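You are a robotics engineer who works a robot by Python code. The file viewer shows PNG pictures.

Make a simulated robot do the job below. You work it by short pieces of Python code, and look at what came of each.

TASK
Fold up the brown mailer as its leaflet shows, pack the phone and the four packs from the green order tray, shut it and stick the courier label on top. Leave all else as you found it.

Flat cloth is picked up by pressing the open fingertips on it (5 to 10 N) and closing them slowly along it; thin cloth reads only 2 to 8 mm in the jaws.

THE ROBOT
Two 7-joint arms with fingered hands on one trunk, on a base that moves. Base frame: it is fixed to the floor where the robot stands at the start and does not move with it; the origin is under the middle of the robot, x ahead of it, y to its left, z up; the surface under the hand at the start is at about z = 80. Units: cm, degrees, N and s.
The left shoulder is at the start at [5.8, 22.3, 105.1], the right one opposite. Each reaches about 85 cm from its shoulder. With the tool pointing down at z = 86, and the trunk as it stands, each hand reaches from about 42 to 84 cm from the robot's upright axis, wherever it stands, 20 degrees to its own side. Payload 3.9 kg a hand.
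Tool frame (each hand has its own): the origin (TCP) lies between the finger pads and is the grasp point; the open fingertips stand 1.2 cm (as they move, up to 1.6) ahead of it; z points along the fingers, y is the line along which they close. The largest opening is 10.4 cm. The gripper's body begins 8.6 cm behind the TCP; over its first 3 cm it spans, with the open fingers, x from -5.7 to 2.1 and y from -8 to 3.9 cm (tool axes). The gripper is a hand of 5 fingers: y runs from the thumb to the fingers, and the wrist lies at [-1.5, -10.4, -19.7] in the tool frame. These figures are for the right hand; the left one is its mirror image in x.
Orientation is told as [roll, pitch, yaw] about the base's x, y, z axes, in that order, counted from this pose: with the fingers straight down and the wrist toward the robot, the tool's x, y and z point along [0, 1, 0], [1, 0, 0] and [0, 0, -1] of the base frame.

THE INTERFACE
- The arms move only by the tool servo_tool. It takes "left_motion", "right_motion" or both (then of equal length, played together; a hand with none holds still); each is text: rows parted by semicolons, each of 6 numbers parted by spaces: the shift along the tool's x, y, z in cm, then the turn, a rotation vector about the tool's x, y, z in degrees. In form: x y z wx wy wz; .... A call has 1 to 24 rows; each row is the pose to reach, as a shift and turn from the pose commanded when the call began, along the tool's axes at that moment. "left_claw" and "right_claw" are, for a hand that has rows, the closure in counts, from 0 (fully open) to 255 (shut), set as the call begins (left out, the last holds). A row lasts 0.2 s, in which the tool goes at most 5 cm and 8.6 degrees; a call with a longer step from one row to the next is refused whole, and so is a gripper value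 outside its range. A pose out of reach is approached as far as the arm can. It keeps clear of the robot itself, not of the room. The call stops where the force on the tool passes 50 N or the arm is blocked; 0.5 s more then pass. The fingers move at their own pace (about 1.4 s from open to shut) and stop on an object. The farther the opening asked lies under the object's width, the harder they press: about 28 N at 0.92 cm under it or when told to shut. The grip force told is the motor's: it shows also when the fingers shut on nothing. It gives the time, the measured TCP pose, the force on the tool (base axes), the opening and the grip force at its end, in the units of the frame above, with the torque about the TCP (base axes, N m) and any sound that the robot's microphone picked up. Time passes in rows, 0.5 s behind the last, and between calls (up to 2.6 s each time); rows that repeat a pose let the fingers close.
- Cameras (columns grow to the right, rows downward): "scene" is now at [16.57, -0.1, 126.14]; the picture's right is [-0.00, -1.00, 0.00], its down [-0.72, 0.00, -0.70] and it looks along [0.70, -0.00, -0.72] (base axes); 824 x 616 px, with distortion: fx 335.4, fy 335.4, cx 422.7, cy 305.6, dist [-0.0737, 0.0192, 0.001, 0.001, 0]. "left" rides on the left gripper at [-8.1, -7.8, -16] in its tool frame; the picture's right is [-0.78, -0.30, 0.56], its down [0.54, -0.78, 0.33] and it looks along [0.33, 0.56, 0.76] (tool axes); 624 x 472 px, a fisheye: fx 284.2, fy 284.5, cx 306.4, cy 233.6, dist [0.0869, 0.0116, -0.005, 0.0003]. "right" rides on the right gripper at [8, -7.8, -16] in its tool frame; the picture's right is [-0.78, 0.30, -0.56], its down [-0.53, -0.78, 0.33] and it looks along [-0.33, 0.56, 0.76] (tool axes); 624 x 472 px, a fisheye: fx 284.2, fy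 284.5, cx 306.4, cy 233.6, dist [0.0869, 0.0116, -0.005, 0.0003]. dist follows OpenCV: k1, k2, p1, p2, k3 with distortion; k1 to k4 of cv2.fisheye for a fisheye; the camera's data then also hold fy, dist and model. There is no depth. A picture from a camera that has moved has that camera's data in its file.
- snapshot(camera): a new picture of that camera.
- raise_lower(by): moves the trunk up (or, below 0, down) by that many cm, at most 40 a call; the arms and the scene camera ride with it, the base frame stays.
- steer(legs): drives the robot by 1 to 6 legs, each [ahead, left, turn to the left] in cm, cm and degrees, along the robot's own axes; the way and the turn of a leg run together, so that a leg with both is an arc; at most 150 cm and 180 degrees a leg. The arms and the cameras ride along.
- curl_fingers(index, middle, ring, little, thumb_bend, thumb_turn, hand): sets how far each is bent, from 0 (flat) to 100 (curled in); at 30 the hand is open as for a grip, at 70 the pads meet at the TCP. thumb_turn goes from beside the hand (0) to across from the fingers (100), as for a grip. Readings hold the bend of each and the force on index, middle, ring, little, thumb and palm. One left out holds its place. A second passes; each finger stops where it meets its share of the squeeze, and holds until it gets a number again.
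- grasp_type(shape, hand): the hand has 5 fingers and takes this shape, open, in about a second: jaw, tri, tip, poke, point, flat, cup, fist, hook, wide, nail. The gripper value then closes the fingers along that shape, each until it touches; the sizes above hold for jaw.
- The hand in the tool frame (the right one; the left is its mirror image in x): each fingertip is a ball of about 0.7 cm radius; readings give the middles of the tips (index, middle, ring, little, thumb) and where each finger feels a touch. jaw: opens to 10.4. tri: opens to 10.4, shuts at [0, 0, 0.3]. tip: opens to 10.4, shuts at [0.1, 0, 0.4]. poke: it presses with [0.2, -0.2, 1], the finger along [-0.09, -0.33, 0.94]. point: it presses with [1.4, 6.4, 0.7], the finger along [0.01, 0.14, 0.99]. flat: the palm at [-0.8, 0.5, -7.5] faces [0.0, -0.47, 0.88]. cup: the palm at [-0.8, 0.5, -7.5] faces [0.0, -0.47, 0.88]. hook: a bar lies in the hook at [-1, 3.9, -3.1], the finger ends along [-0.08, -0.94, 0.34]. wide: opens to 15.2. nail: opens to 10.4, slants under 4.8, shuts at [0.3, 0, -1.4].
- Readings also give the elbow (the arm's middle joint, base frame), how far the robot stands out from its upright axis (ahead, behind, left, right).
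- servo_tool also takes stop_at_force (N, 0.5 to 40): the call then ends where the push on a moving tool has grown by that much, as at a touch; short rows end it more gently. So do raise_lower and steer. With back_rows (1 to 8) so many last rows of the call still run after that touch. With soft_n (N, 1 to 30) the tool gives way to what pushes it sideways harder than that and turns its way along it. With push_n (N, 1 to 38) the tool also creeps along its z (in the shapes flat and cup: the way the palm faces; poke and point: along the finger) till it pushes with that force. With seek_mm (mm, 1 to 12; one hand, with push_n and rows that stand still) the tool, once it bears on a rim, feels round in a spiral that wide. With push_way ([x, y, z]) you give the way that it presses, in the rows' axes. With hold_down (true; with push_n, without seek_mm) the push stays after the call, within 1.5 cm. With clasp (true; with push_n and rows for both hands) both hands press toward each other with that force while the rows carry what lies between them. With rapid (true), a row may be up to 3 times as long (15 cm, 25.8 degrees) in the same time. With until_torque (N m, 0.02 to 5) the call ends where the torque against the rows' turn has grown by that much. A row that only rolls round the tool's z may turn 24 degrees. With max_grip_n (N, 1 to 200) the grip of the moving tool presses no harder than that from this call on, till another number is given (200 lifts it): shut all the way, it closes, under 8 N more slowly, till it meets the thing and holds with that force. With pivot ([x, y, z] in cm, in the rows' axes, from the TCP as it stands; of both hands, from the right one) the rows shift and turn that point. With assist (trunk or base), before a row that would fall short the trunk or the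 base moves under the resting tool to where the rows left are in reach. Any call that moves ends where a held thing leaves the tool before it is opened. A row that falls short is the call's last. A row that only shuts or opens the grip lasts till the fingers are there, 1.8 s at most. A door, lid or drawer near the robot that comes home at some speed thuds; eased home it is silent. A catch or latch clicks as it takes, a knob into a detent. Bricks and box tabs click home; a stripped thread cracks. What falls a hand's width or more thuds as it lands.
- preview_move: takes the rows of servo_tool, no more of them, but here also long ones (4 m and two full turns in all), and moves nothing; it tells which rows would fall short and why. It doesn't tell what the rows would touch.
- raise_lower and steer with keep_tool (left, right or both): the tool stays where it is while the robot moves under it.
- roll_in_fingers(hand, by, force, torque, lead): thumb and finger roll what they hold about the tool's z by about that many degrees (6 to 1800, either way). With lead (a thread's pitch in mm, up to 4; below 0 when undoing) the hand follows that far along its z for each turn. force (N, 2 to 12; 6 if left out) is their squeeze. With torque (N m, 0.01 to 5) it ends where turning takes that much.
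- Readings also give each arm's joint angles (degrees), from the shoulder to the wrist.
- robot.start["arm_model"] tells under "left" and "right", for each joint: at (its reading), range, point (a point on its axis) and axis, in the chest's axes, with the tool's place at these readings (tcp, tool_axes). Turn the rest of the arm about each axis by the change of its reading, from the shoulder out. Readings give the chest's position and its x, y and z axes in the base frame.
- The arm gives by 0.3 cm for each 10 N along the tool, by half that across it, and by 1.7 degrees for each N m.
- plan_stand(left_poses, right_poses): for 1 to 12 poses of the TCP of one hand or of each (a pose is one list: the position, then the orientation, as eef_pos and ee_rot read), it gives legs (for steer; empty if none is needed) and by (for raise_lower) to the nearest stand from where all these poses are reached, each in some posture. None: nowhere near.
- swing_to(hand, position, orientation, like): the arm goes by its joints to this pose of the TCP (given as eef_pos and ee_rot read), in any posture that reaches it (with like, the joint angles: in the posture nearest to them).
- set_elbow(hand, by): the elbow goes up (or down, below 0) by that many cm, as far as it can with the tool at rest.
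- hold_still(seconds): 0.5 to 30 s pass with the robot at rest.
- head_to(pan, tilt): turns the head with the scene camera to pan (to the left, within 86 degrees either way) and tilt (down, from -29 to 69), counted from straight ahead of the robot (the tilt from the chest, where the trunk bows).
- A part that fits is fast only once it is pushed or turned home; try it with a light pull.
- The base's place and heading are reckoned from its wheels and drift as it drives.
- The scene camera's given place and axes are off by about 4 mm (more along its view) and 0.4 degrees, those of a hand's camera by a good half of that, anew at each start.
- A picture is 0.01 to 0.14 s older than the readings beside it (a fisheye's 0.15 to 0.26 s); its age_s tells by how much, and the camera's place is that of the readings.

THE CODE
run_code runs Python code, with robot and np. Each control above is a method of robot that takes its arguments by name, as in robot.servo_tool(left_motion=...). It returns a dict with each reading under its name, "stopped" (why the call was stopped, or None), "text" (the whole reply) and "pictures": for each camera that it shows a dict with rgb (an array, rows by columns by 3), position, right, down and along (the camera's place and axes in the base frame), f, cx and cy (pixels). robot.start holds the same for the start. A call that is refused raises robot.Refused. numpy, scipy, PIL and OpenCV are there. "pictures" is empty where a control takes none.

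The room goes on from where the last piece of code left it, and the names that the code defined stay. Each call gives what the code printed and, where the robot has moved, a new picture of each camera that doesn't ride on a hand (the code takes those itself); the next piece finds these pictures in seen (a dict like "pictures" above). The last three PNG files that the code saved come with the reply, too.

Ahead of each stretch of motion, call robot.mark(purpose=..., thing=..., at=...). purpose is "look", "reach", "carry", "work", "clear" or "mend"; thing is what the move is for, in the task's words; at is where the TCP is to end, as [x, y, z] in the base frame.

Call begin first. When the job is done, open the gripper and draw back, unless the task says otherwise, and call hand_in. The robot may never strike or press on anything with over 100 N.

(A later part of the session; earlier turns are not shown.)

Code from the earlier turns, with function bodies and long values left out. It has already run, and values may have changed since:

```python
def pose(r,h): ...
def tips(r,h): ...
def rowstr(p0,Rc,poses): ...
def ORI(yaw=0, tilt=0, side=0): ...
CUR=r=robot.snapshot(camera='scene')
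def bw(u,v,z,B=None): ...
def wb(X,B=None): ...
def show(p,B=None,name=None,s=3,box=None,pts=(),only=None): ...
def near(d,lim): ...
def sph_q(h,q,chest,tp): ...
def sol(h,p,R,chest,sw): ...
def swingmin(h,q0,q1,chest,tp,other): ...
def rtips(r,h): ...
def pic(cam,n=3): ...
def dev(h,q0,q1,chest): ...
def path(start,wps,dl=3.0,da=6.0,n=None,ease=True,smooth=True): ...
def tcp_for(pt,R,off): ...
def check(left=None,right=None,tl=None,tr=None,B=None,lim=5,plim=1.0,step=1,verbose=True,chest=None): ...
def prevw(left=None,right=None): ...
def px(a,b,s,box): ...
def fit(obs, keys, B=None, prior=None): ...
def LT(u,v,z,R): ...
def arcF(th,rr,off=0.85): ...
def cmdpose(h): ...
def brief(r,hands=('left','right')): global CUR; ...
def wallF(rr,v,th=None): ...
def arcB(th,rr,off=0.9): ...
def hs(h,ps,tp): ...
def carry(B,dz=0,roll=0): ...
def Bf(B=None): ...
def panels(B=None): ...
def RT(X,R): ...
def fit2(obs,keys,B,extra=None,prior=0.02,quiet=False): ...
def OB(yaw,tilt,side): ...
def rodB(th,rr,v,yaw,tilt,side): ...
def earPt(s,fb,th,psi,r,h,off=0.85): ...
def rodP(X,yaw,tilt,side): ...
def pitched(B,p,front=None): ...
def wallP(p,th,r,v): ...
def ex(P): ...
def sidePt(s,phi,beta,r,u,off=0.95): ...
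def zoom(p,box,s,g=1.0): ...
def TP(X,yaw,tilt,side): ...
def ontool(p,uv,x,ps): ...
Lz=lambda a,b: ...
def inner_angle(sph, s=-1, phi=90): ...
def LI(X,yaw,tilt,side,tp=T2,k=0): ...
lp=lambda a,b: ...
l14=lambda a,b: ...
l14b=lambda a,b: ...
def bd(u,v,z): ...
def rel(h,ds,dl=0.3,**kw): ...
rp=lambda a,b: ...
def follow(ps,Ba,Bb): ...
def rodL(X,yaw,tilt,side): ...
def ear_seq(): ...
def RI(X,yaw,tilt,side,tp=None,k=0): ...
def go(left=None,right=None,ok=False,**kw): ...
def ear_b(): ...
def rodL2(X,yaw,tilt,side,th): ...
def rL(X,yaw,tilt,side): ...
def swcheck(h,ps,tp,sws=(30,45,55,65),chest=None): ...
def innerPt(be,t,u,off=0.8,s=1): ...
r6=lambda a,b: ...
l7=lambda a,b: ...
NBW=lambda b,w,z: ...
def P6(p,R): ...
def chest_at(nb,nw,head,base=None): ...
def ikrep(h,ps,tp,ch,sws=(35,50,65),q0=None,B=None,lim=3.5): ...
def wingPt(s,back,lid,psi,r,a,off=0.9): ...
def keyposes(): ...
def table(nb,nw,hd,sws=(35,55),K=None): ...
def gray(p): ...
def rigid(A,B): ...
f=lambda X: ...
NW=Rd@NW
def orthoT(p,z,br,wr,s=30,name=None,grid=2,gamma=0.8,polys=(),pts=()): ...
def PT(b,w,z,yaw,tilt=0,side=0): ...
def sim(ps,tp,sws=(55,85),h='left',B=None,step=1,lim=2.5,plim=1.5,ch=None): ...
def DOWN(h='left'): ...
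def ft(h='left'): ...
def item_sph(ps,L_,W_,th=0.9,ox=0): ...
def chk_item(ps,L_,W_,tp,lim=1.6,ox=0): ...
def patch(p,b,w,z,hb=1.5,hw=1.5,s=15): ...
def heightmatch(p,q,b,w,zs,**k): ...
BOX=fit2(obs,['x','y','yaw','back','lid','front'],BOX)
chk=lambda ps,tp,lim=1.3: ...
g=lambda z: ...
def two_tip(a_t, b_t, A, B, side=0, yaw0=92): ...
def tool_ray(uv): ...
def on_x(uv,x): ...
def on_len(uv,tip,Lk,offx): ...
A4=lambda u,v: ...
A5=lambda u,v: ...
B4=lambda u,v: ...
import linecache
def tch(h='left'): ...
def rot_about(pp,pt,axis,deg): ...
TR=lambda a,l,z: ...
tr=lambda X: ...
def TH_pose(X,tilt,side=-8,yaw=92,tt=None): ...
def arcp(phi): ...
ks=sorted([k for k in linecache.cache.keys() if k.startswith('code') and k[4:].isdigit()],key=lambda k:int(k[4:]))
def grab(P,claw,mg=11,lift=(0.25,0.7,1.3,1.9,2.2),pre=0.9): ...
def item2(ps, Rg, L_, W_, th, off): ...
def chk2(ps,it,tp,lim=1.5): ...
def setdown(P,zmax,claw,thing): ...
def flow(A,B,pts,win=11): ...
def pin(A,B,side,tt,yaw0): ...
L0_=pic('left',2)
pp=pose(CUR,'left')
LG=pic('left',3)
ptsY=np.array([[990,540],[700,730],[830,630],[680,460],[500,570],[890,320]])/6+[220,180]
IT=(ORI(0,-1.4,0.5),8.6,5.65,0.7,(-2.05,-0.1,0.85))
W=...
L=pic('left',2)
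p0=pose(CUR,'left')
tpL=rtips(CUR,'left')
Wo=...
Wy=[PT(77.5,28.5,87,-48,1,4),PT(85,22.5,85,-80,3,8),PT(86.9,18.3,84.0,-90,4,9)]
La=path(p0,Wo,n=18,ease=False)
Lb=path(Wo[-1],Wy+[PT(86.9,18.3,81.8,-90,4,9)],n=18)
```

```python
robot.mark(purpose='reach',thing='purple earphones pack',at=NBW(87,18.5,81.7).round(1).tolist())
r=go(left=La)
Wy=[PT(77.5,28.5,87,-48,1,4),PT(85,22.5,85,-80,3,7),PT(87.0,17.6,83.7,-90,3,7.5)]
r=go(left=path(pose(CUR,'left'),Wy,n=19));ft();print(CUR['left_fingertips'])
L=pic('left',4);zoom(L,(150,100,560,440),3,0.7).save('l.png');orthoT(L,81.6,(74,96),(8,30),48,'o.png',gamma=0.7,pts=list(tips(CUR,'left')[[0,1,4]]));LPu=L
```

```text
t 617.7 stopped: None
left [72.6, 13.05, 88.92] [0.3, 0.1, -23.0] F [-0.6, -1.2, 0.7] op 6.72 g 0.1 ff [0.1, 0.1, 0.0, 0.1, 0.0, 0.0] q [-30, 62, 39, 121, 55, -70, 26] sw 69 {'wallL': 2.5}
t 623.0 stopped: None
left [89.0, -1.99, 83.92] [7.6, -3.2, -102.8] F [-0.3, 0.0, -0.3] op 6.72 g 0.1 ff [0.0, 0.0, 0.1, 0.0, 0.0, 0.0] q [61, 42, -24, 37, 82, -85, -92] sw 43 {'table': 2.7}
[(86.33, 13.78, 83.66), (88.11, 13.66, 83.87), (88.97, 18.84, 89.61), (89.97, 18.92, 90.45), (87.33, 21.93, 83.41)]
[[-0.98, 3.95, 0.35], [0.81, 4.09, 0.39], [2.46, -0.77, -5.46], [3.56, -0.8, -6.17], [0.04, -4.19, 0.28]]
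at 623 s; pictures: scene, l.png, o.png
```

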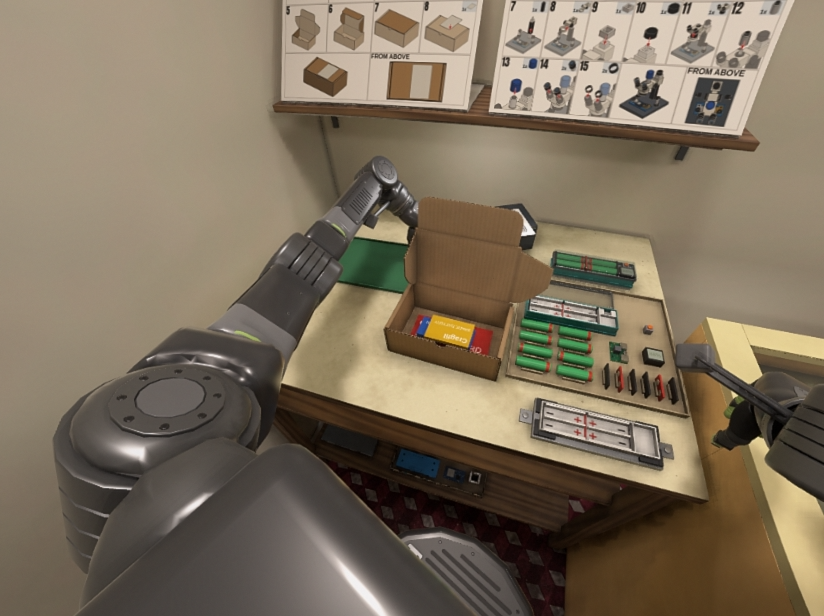

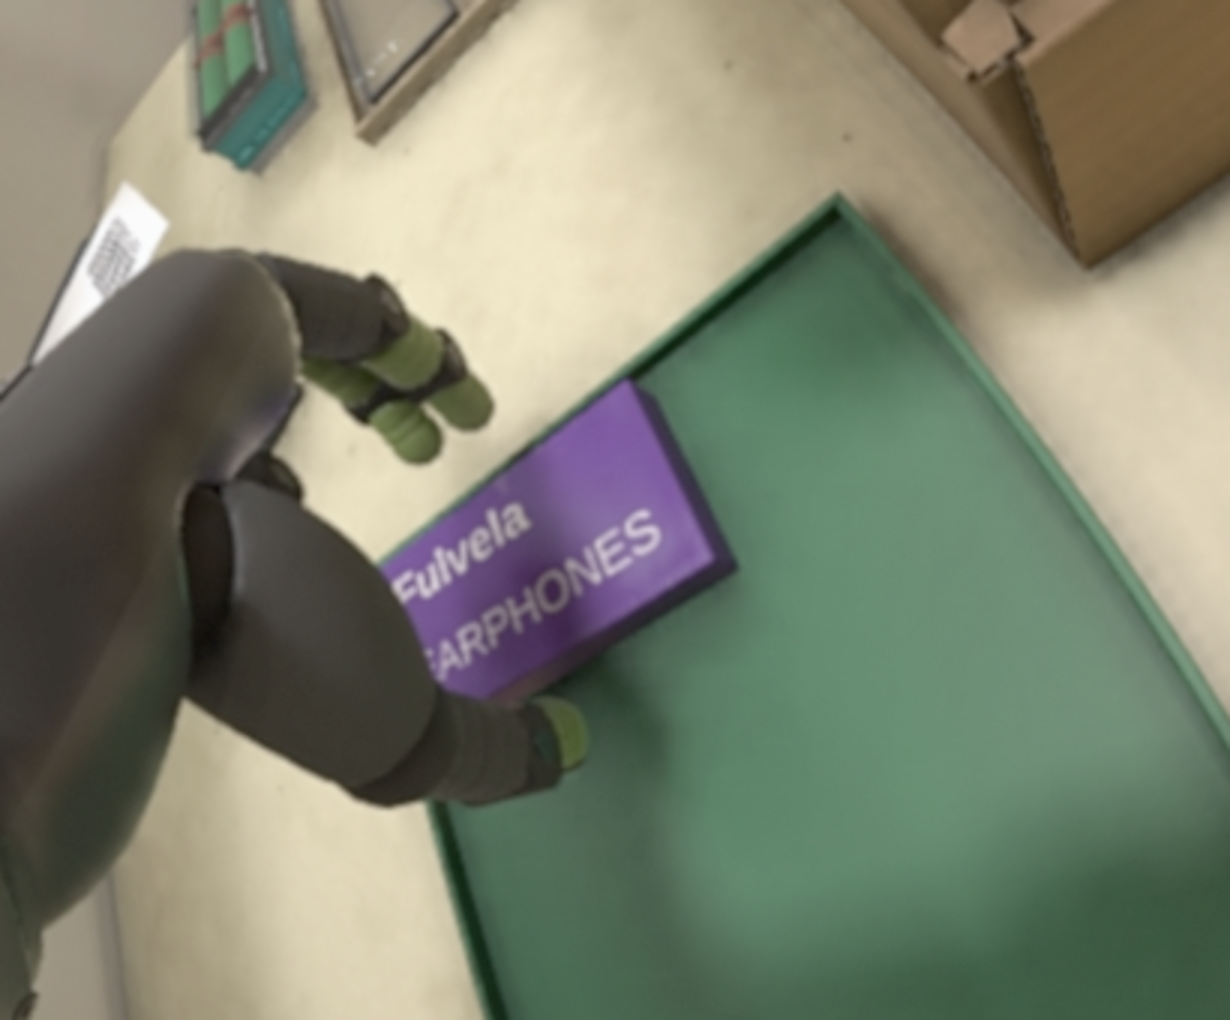

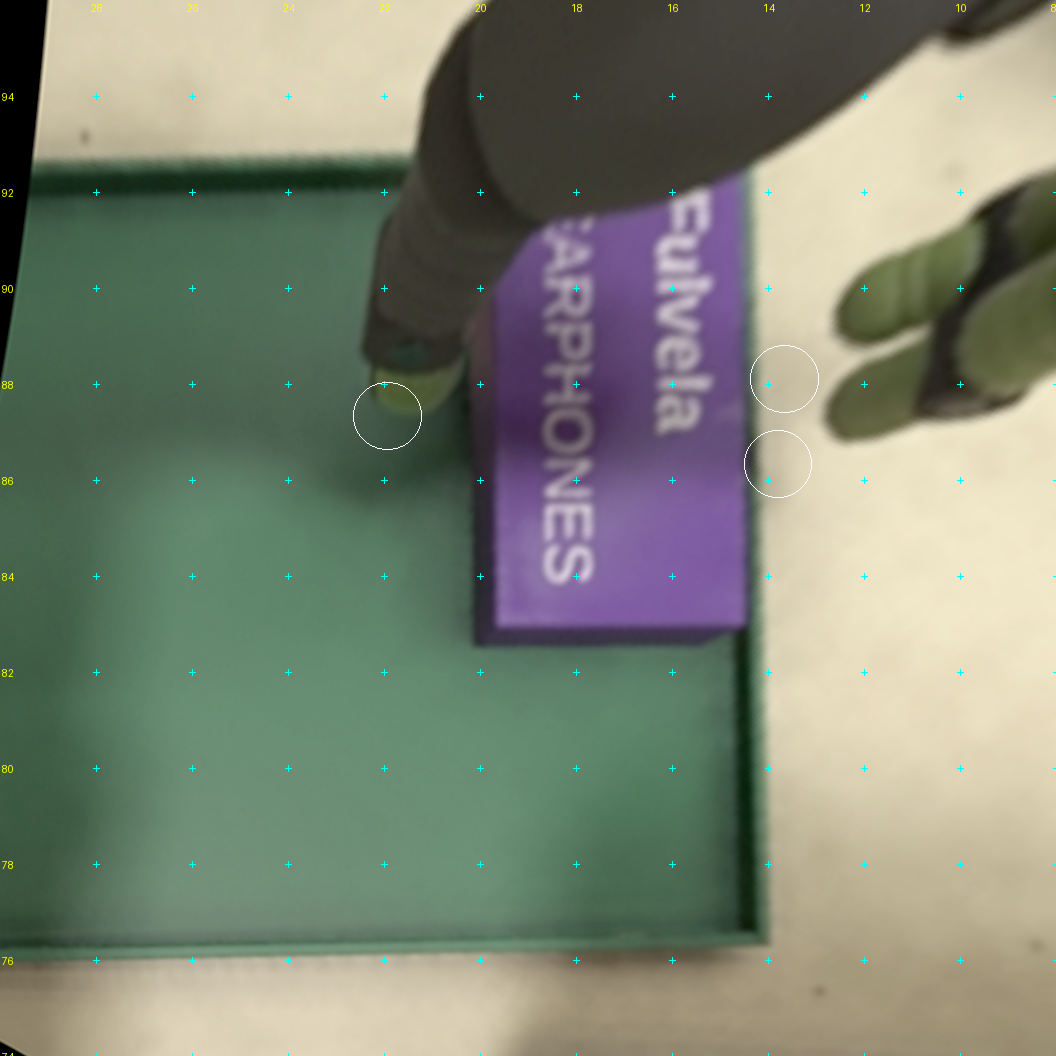

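```python
P=lambda w,z:PT(87.5,w,z,-90,3,7.5)
ps=path(pose(CUR,'left'),[P(17.6,82.9),P(17.62,82.35)],n=4)
r=go(left=ps,stop_at_force=2.5);ft();tch()
ps=[P(17.9,82.35),P(18.3,82.35),P(18.7,82.33),P(19.05,82.28),P(19.3,82.15)]
r=go(left=ps);ft();tch()
L=pic('left',2);zoom(L,(150,100,560,440),3,0.7).save('l.png');orthoT(L,81.6,(74,96),(8,30),48,'o.png',gamma=0.7,pts=list(tips(CUR,'left')[[0,1,4]]))
```

```text
t 624.4 stopped: None
left [89.11, -2.21, 82.33] [7.7, -3.2, -102.8] F [0.5, -0.4, -0.6] op 6.72 g 0.2 ff [0.0, 0.1, 0.0, 0.1, 0.1, 0.0] q [62, 41, -24, 33, 82, -84, -94] sw 42 {'table': 1.1}
[(86.48, 13.59, 82.07), (88.26, 13.47, 82.28), (89.12, 18.65, 88.02), (90.11, 18.73, 88.87), (87.49, 21.73, 81.82)]
t 625.7 stopped: None
left [89.76, -0.51, 82.13] [7.4, -2.8, -102.8] F [0.0, -0.9, 0.7] op 6.71 g 0.0 ff [0.1, 0.1, 0.0, 0.0, 0.0, 0.0] q [64, 41, -24, 28, 81, -85, -98] sw 42 {'table': 0.9}
[(86.83, 15.24, 81.79), (88.52, 15.27, 82.05), (89.4, 20.42, 87.82), (90.4, 20.49, 88.66), (87.74, 23.54, 81.65)]
at 626 s; pictures: scene, l.png, o.png
```

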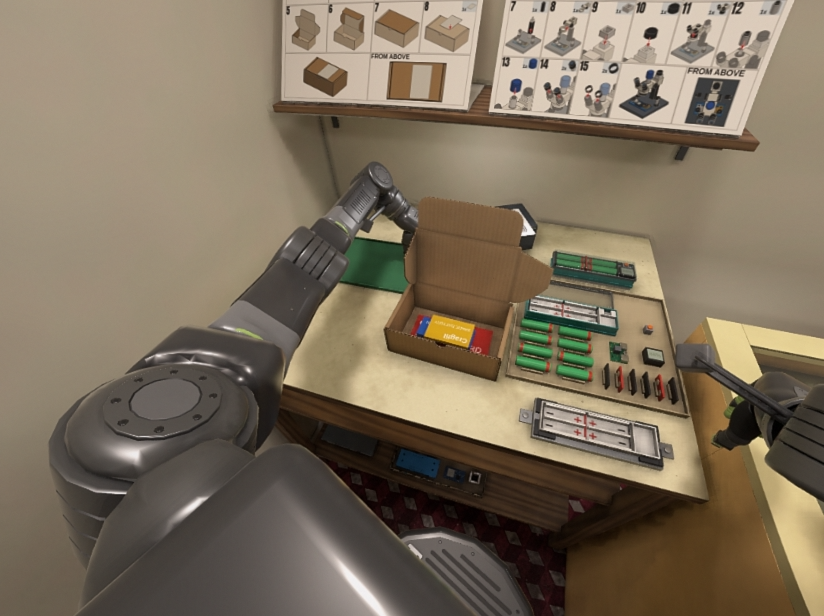

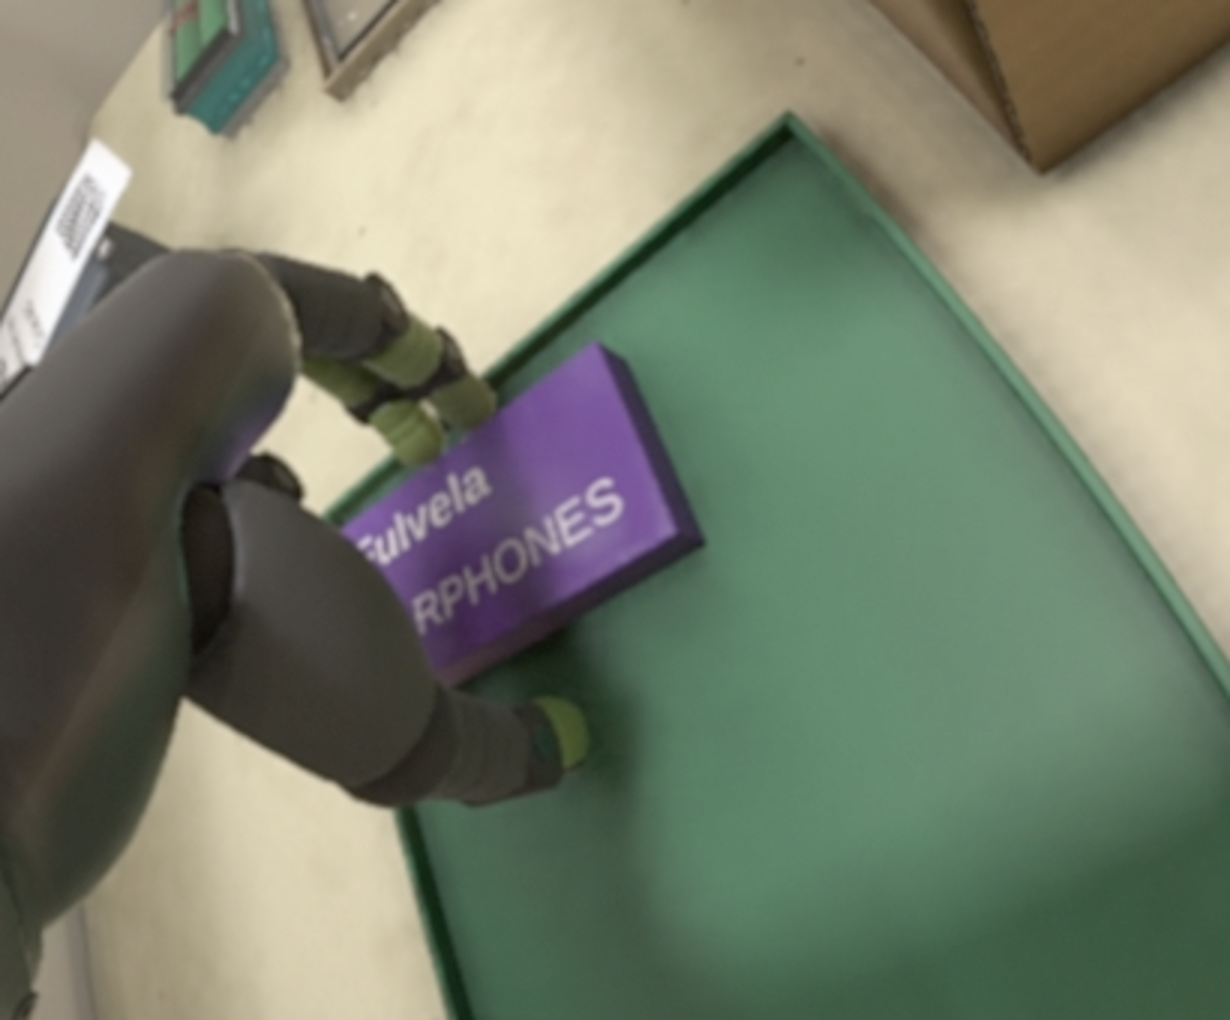

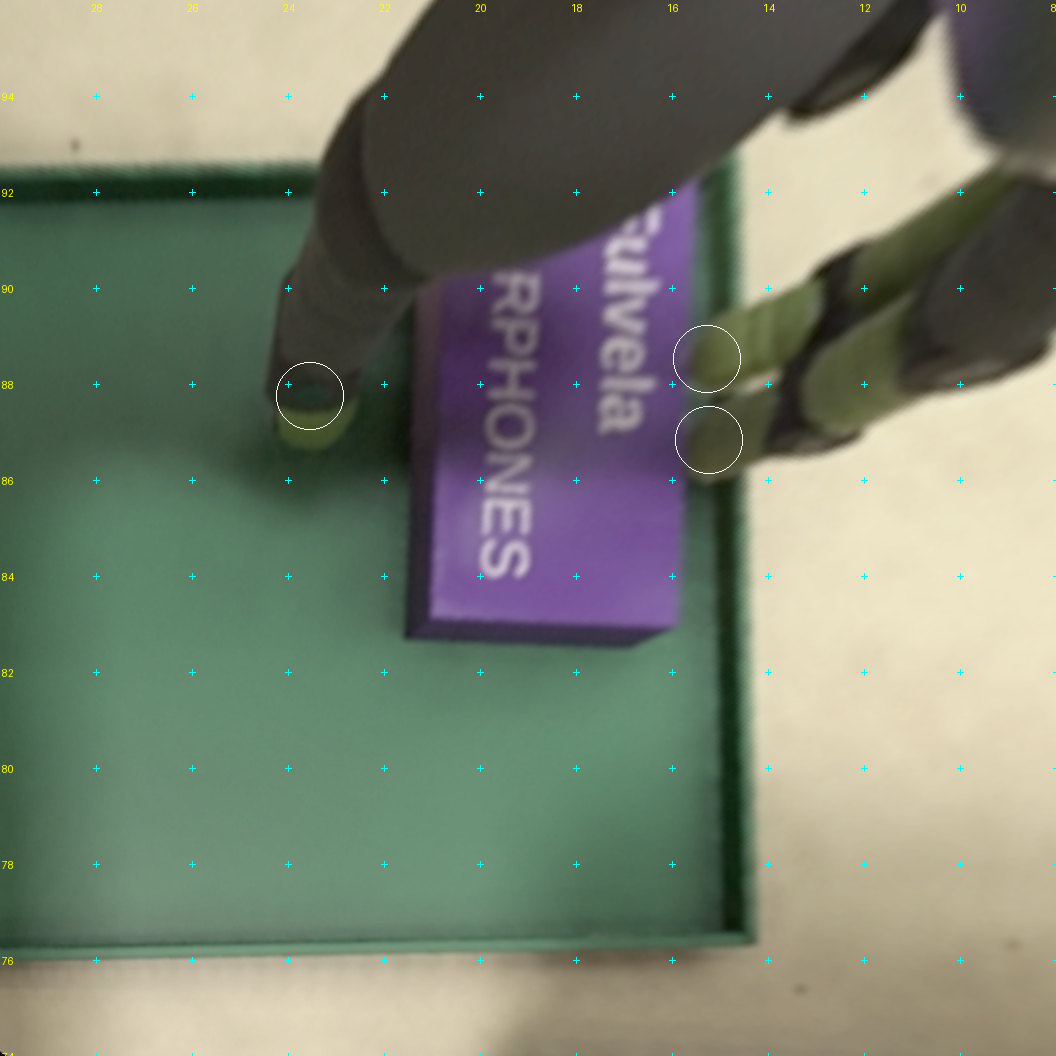

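```python
r=go(left=path(pose(CUR,'left'),[PT(87.4,19.55,81.85,-90.5,3,7.5),PT(87.4,19.6,81.1,-90.5,3,7.5)],n=7,ease=False),stop_at_force=2.5);ft();tch()
pp=pose(CUR,'left')
r=go(left=[pp]*5,keep=True,prev=False,left_claw=152,max_grip_n=11);ft();tch()
assert CUR['left_finger forces'][4]>4
L0_=pic('left',2);pp=pose(CUR,'left')
robot.mark(purpose='carry',thing='purple earphones pack',at=bw(0,0,5).round(1).tolist())
r=go(left=[(pp[0]+[0,0,z]+NW*w,pp[1]) for z,w in ((0.3,0),(0.7,0),(1.3,0.2),(1.9,0.6),(2.2,1.0))],keep=True,prev=False,ok=True);ft();tch();print(CUR['left_fingertips'])
LG=pic('left',3);zoom(LG,(220,180,440,380),6,0.7).save('l.png')
```

```text
t 627.7 stopped: stopped in row 7 (left hand): the force on the tool changed by as much as was asked; the commanded pose now lies on the row's line, as far along as the tool got
left [89.6, -0.27, 81.7] [7.3, -2.5, -103.2] F [0.2, -0.2, 0.8] op 6.7 g 0.1 ff [0.0, 0.2, 0.1, 0.1, 0.3, 0.1] q [63, 41, -24, 27, 81, -85, -99] sw 42 {'table': 0.5}
  > left_touch: [-, -, -, -, [-0.35, -4.56, 1.14]]
[(86.59, 15.44, 81.34), (88.28, 15.46, 81.59), (89.21, 20.57, 87.39), (90.21, 20.63, 88.23), (87.56, 23.74, 81.24)]
4 touch (87.29, 24.07, 80.33) rel (-0.28, 0.33, -0.92) below horiz 64.8 F 0.3
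t 629.2 stopped: None
left [89.56, -0.27, 81.68] [7.3, -2.5, -103.2] F [0.2, 0.65, 1.54] op 4.72 g 10.9 ff [4.4, 4.8, 0.0, 0.1, 11.1, 0.0] q [63, 41, -24, 27, 81, -85, -99] sw 42 {'table': 0.5}
  > left_touch: [[-0.89, 2.6, 0.42], [0.92, 2.54, 0.42], -, -, [-0.13, -2.68, 0.38]]
[(86.57, 16.6, 81.3), (88.34, 16.37, 81.5), (89.05, 20.53, 88.27), (90.1, 20.59, 88.91), (87.46, 22.67, 81.23)]
0 touch (86.57, 16.94, 81.26) rel (0.01, 0.34, -0.03) below horiz 5.8 F 4.4
1 touch (88.37, 17.0, 81.49) rel (0.02, 0.63, -0.01) below horiz 0.5 F 4.8
4 touch (87.36, 22.22, 81.17) rel (-0.1, -0.45, -0.06) below horiz 7.8 F 11.1
t 630.6 stopped: None
left [89.78, 0.57, 83.93] [7.3, -2.9, -103.4] F [-0.3, 0.2, -0.1] op 4.65 g 11.0 ff [4.6, 5.4, 0.0, 0.0, 9.8, 0.0] q [64, 42, -24, 29, 81, -87, -97] sw 42 {'table': 2.7}
  > left_touch: [[-0.94, 2.63, 0.44], [0.92, 2.52, 0.41], -, -, [0.02, -2.66, 0.3]]
[(86.58, 17.47, 83.57), (88.36, 17.23, 83.77), (89.09, 21.17, 90.8), (90.26, 21.34, 91.28), (87.5, 23.54, 83.46)]
0 touch (86.54, 17.78, 83.51) rel (-0.04, 0.31, -0.06) below horiz 11.2 F 4.6
1 touch (88.39, 17.88, 83.77) rel (0.02, 0.65, -0.0) below horiz 0.1 F 5.4
4 touch (87.53, 23.07, 83.5) rel (0.03, -0.47, 0.04) below horiz -4.7 F 9.8
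[[-0.89, 2.94, 0.4], [0.9, 3.17, 0.44], [2.5, -0.41, -6.64], [3.72, -0.57, -6.97], [-0.02, -3.13, 0.31]]
at 631 s; pictures: scene, l.png
```

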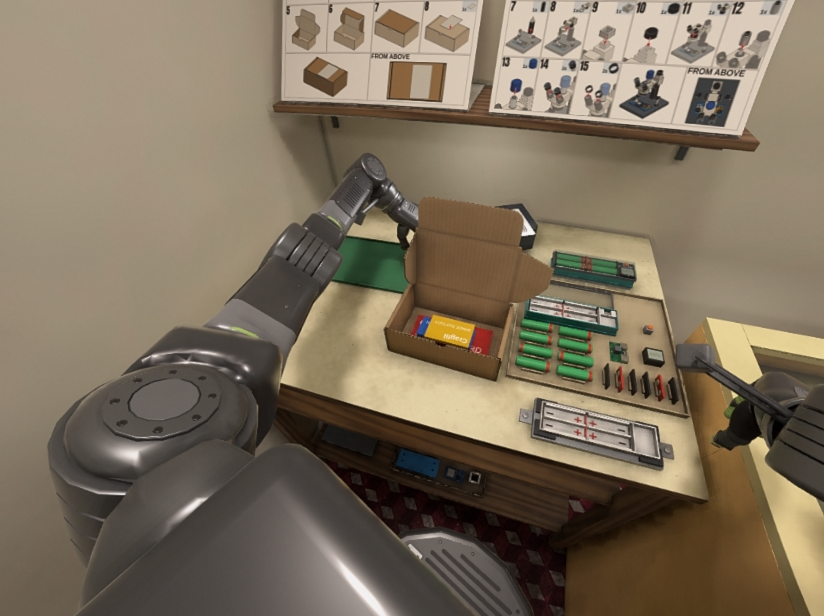

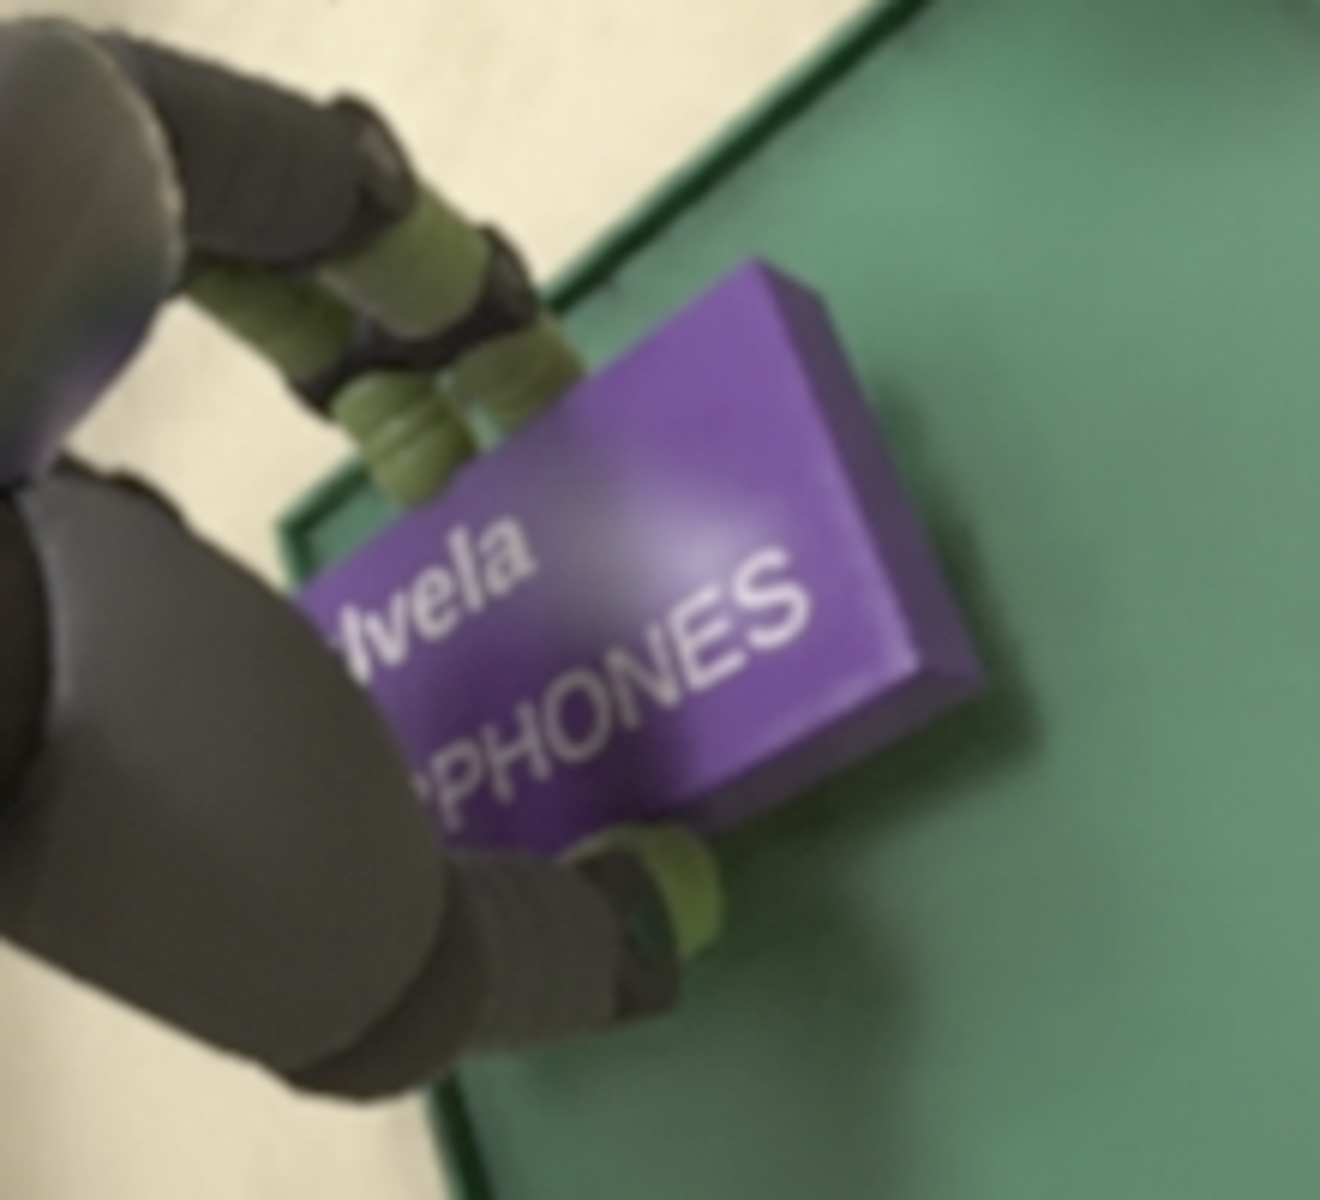

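```python
IT=(ORI(0,2.5,7.3),9.3,5.1,1.4,(0.2,0,1.37))
p0=pose(CUR,'left');tpL=rtips(CUR,'left')
W1=[PT(84.5,24.5,84.3,-76,2.5,7),PT(77.5,29,84.5,-46,2,5),PT(69,30.5,85.5,-11,1,3)]
W=[PT(66,29,88.5,-3,0,2),TP((-3.0,18.5,10.7),3,-1,1.5),TP((-4.3,13,10.9),5,-2,1.5),TP((-4.3,6.5,10.9),5,-2,1.5),TP((-2.6,1.5,10.6),2,0,2.5),TP((0.1,-0.4,8.8),0,2,4),TP((0.2,-0.5,6.5),0,2.5,5.5)]
La=path(p0,W1,n=18);Lb=path(La[-1],W,n=24);chk2(La+Lb,IT,tpL,1.3)
r=go(left=La);tch()
L=pic('left',2);ptsP=np.array([[770,590],[600,710],[440,590],[500,550],[690,650]])/6+[220,180];fl=flow(LG,L,ptsP);print(fl)
assert CUR['left_finger forces'][4]>5 and np.median(np.abs(fl))<0.8
r=go(left=path(pose(CUR,'left'),W,n=24));tch();print(np.round(wb(pose(CUR,'left')[0]),2))
L=pic('left',2);show(L,BOX,'l.png',2,only=['base'])
```

```text
31 [-4.5  7.5 10.9] item {} hand {'wingL': (1.1, 10)}
t 635.3 stopped: None
left [73.97, 14.47, 85.37] [3.1, -1.2, -23.8] F [0.3, -0.1, 0.3] op 4.64 g 11.4 ff [4.5, 5.3, 0.1, 0.1, 9.8, 0.0] q [-28, 58, 34, 117, 50, -66, 20] sw 68 {}
  > left_touch: [[-0.92, 2.6, 0.4], [0.91, 2.46, 0.4], -, -, [-0.01, -2.66, 0.32]]
0 touch (71.34, 29.11, 84.98) rel (-0.34, 0.04, -0.01) below horiz 1.5 F 4.5
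1 touch (71.55, 30.93, 85.07) rel (-0.7, 0.14, 0.03) below horiz -2.1 F 5.3
4 touch (66.35, 31.0, 84.99) rel (0.46, -0.08, 0.0) below horiz -0.0 F 9.8
[[-0.02, 0.09], [0.15, 1.22], [0.24, 0.58], [-0.08, 0.73], [0.07, 0.19]]
t 641.1 stopped: None
left [66.32, -6.96, 86.51] [5.6, -2.5, -15.2] F [-0.1, 0.2, 0.0] op 4.64 g 11.2 ff [4.4, 5.8, 0.1, 0.0, 10.3, 0.0] q [32, 51, -36, 130, 22, -101, 63] sw 60 {}
  > left_touch: [[-0.92, 2.56, 0.43], [0.98, 2.69, 0.28], -, -, [-0.11, -2.58, 0.3]]
0 touch (68.77, 6.91, 86.1) rel (-0.38, -0.01, -0.05) below horiz 7.4 F 4.4
1 touch (68.97, 8.78, 86.44) rel (-0.48, 0.08, 0.15) below horiz -16.6 F 5.8
4 touch (63.67, 7.92, 86.09) rel (0.48, -0.24, -0.03) below horiz 3.2 F 10.3
[ 0.2  -0.36  6.51]
at 641 s; pictures: scene, l.png
```

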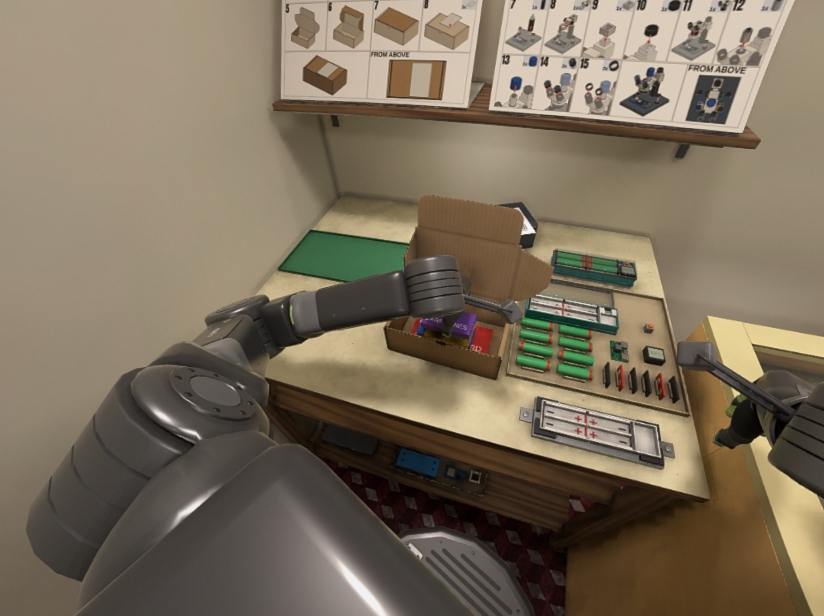

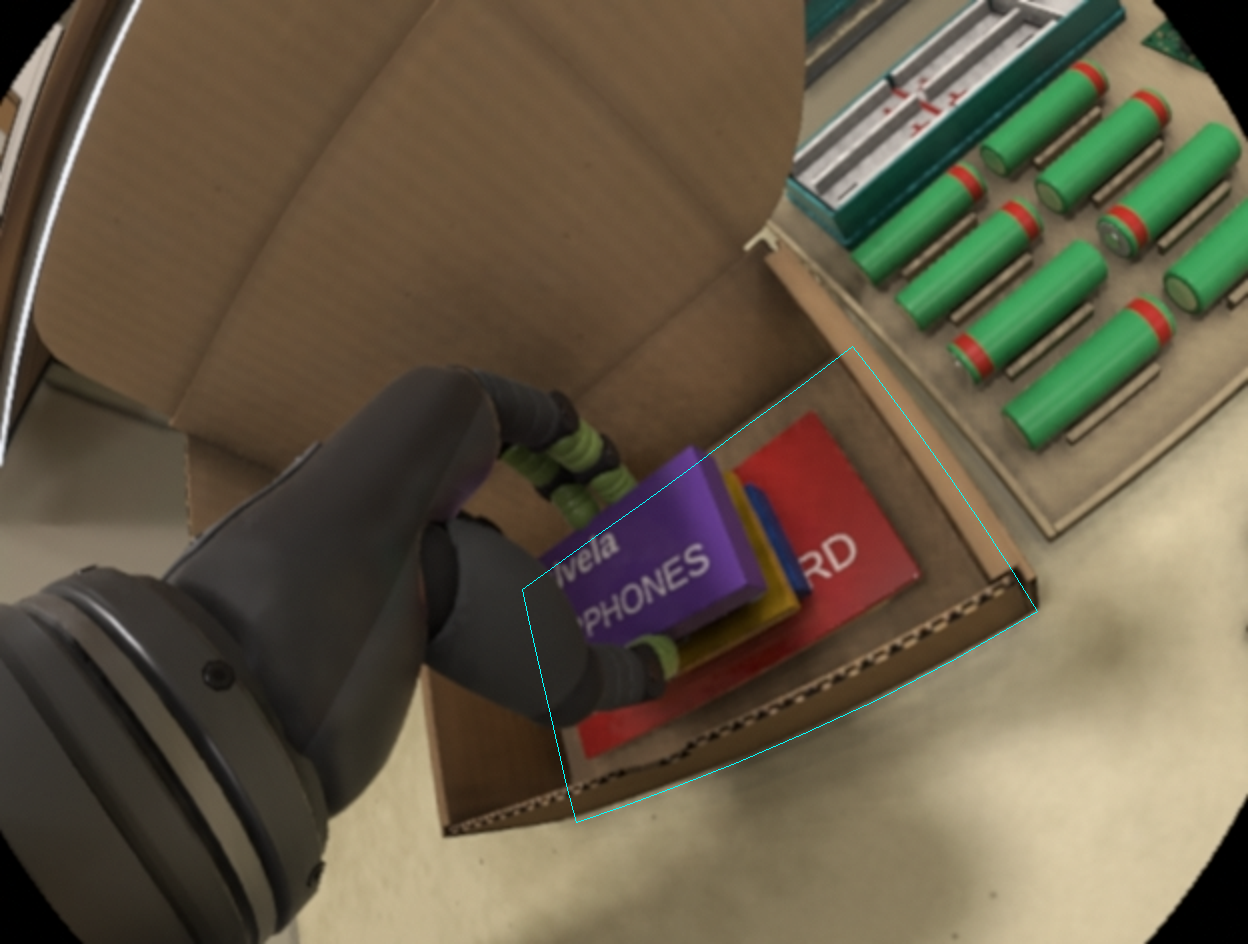

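```python
setdown(TP((0.15,-0.45,4.4),0,2.5,6.5),5.6,102,'purple earphones pack')
L=pic('left',2);show(L,BOX,'l.png',2,only=['base'])
p0=pose(CUR,'left');tpL=rtips(CUR,'left')
Wo=[TP((0.0,-0.3,8.2),0,1,4),TP((-1.8,1.2,9.9),2,-1,2),TP((-4.7,6.5,9.9),5,-2,0),TP((-4.7,13,9.9),5,-2,0),PT(68,30,88.5,2,2,0),PT(75.6,34.3,85.5,1,7,0)]
La=path(p0,Wo,n=24);chk(La,tpL,1.3)
robot.mark(purpose='reach',thing='green order tray (its front rim)',at=NBW(76.1,34.5,81.5).round(1).tolist())
r=go(left=La)
L=pic('left',3);S=pic('scene',3);show(S,BOX,'s.png',4,(270,170,580,390));orthoT(L,81.0,(70,98),(8,58),24,'o.png',gamma=0.7)
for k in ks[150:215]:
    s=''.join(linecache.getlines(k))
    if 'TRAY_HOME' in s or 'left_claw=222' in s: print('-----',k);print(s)
```

```text
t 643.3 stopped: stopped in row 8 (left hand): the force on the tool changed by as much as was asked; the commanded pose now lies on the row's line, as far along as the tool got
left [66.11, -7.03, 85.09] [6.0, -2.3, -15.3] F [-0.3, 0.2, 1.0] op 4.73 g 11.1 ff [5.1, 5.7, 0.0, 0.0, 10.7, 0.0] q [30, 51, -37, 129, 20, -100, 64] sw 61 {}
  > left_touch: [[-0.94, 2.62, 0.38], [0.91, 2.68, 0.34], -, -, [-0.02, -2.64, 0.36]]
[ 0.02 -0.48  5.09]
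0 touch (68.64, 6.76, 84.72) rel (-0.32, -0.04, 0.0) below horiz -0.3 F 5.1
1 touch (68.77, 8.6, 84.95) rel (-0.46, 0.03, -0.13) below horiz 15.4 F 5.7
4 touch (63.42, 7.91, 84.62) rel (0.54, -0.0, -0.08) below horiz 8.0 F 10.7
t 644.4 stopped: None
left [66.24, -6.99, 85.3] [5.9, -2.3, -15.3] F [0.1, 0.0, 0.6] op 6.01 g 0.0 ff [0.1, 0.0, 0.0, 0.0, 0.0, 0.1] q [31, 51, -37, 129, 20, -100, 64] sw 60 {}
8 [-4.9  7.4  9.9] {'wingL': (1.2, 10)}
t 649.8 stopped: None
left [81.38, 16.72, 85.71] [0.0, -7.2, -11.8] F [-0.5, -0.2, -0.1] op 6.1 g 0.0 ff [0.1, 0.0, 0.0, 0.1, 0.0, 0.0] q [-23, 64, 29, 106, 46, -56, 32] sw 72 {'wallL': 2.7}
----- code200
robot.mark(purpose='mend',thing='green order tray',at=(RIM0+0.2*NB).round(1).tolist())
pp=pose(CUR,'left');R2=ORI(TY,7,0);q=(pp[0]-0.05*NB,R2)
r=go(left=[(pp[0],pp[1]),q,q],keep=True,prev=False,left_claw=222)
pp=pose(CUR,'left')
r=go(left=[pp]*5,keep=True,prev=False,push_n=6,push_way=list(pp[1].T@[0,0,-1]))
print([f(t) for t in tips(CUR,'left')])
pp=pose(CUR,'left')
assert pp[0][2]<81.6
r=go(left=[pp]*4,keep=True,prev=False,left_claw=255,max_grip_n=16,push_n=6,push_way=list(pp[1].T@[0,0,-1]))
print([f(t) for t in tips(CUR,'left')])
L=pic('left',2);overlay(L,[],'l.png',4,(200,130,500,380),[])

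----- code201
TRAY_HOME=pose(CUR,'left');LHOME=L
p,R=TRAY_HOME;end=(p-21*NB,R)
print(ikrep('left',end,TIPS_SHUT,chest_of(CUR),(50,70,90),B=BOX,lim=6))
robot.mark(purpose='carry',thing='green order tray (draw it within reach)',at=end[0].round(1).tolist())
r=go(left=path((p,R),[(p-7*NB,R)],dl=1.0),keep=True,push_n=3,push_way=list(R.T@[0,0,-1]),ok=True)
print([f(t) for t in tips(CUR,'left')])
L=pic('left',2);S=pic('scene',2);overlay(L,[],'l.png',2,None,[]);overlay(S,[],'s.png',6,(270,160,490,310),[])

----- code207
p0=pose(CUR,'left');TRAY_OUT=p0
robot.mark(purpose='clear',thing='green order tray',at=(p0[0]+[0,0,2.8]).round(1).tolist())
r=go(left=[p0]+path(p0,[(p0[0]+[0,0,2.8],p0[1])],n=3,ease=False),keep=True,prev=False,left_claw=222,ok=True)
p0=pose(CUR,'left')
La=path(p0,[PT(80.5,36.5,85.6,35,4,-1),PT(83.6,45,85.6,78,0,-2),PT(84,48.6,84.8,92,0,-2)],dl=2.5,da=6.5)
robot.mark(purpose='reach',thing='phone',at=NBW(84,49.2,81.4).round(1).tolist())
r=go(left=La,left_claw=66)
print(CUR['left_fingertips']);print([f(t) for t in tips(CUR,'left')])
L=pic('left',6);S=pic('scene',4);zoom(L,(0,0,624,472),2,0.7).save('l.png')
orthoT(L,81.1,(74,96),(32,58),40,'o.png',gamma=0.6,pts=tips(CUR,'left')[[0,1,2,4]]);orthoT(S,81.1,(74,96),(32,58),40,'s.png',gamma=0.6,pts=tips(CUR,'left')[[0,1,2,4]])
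at 650 s; pictures: scene, l.png, s.png, o.png
```

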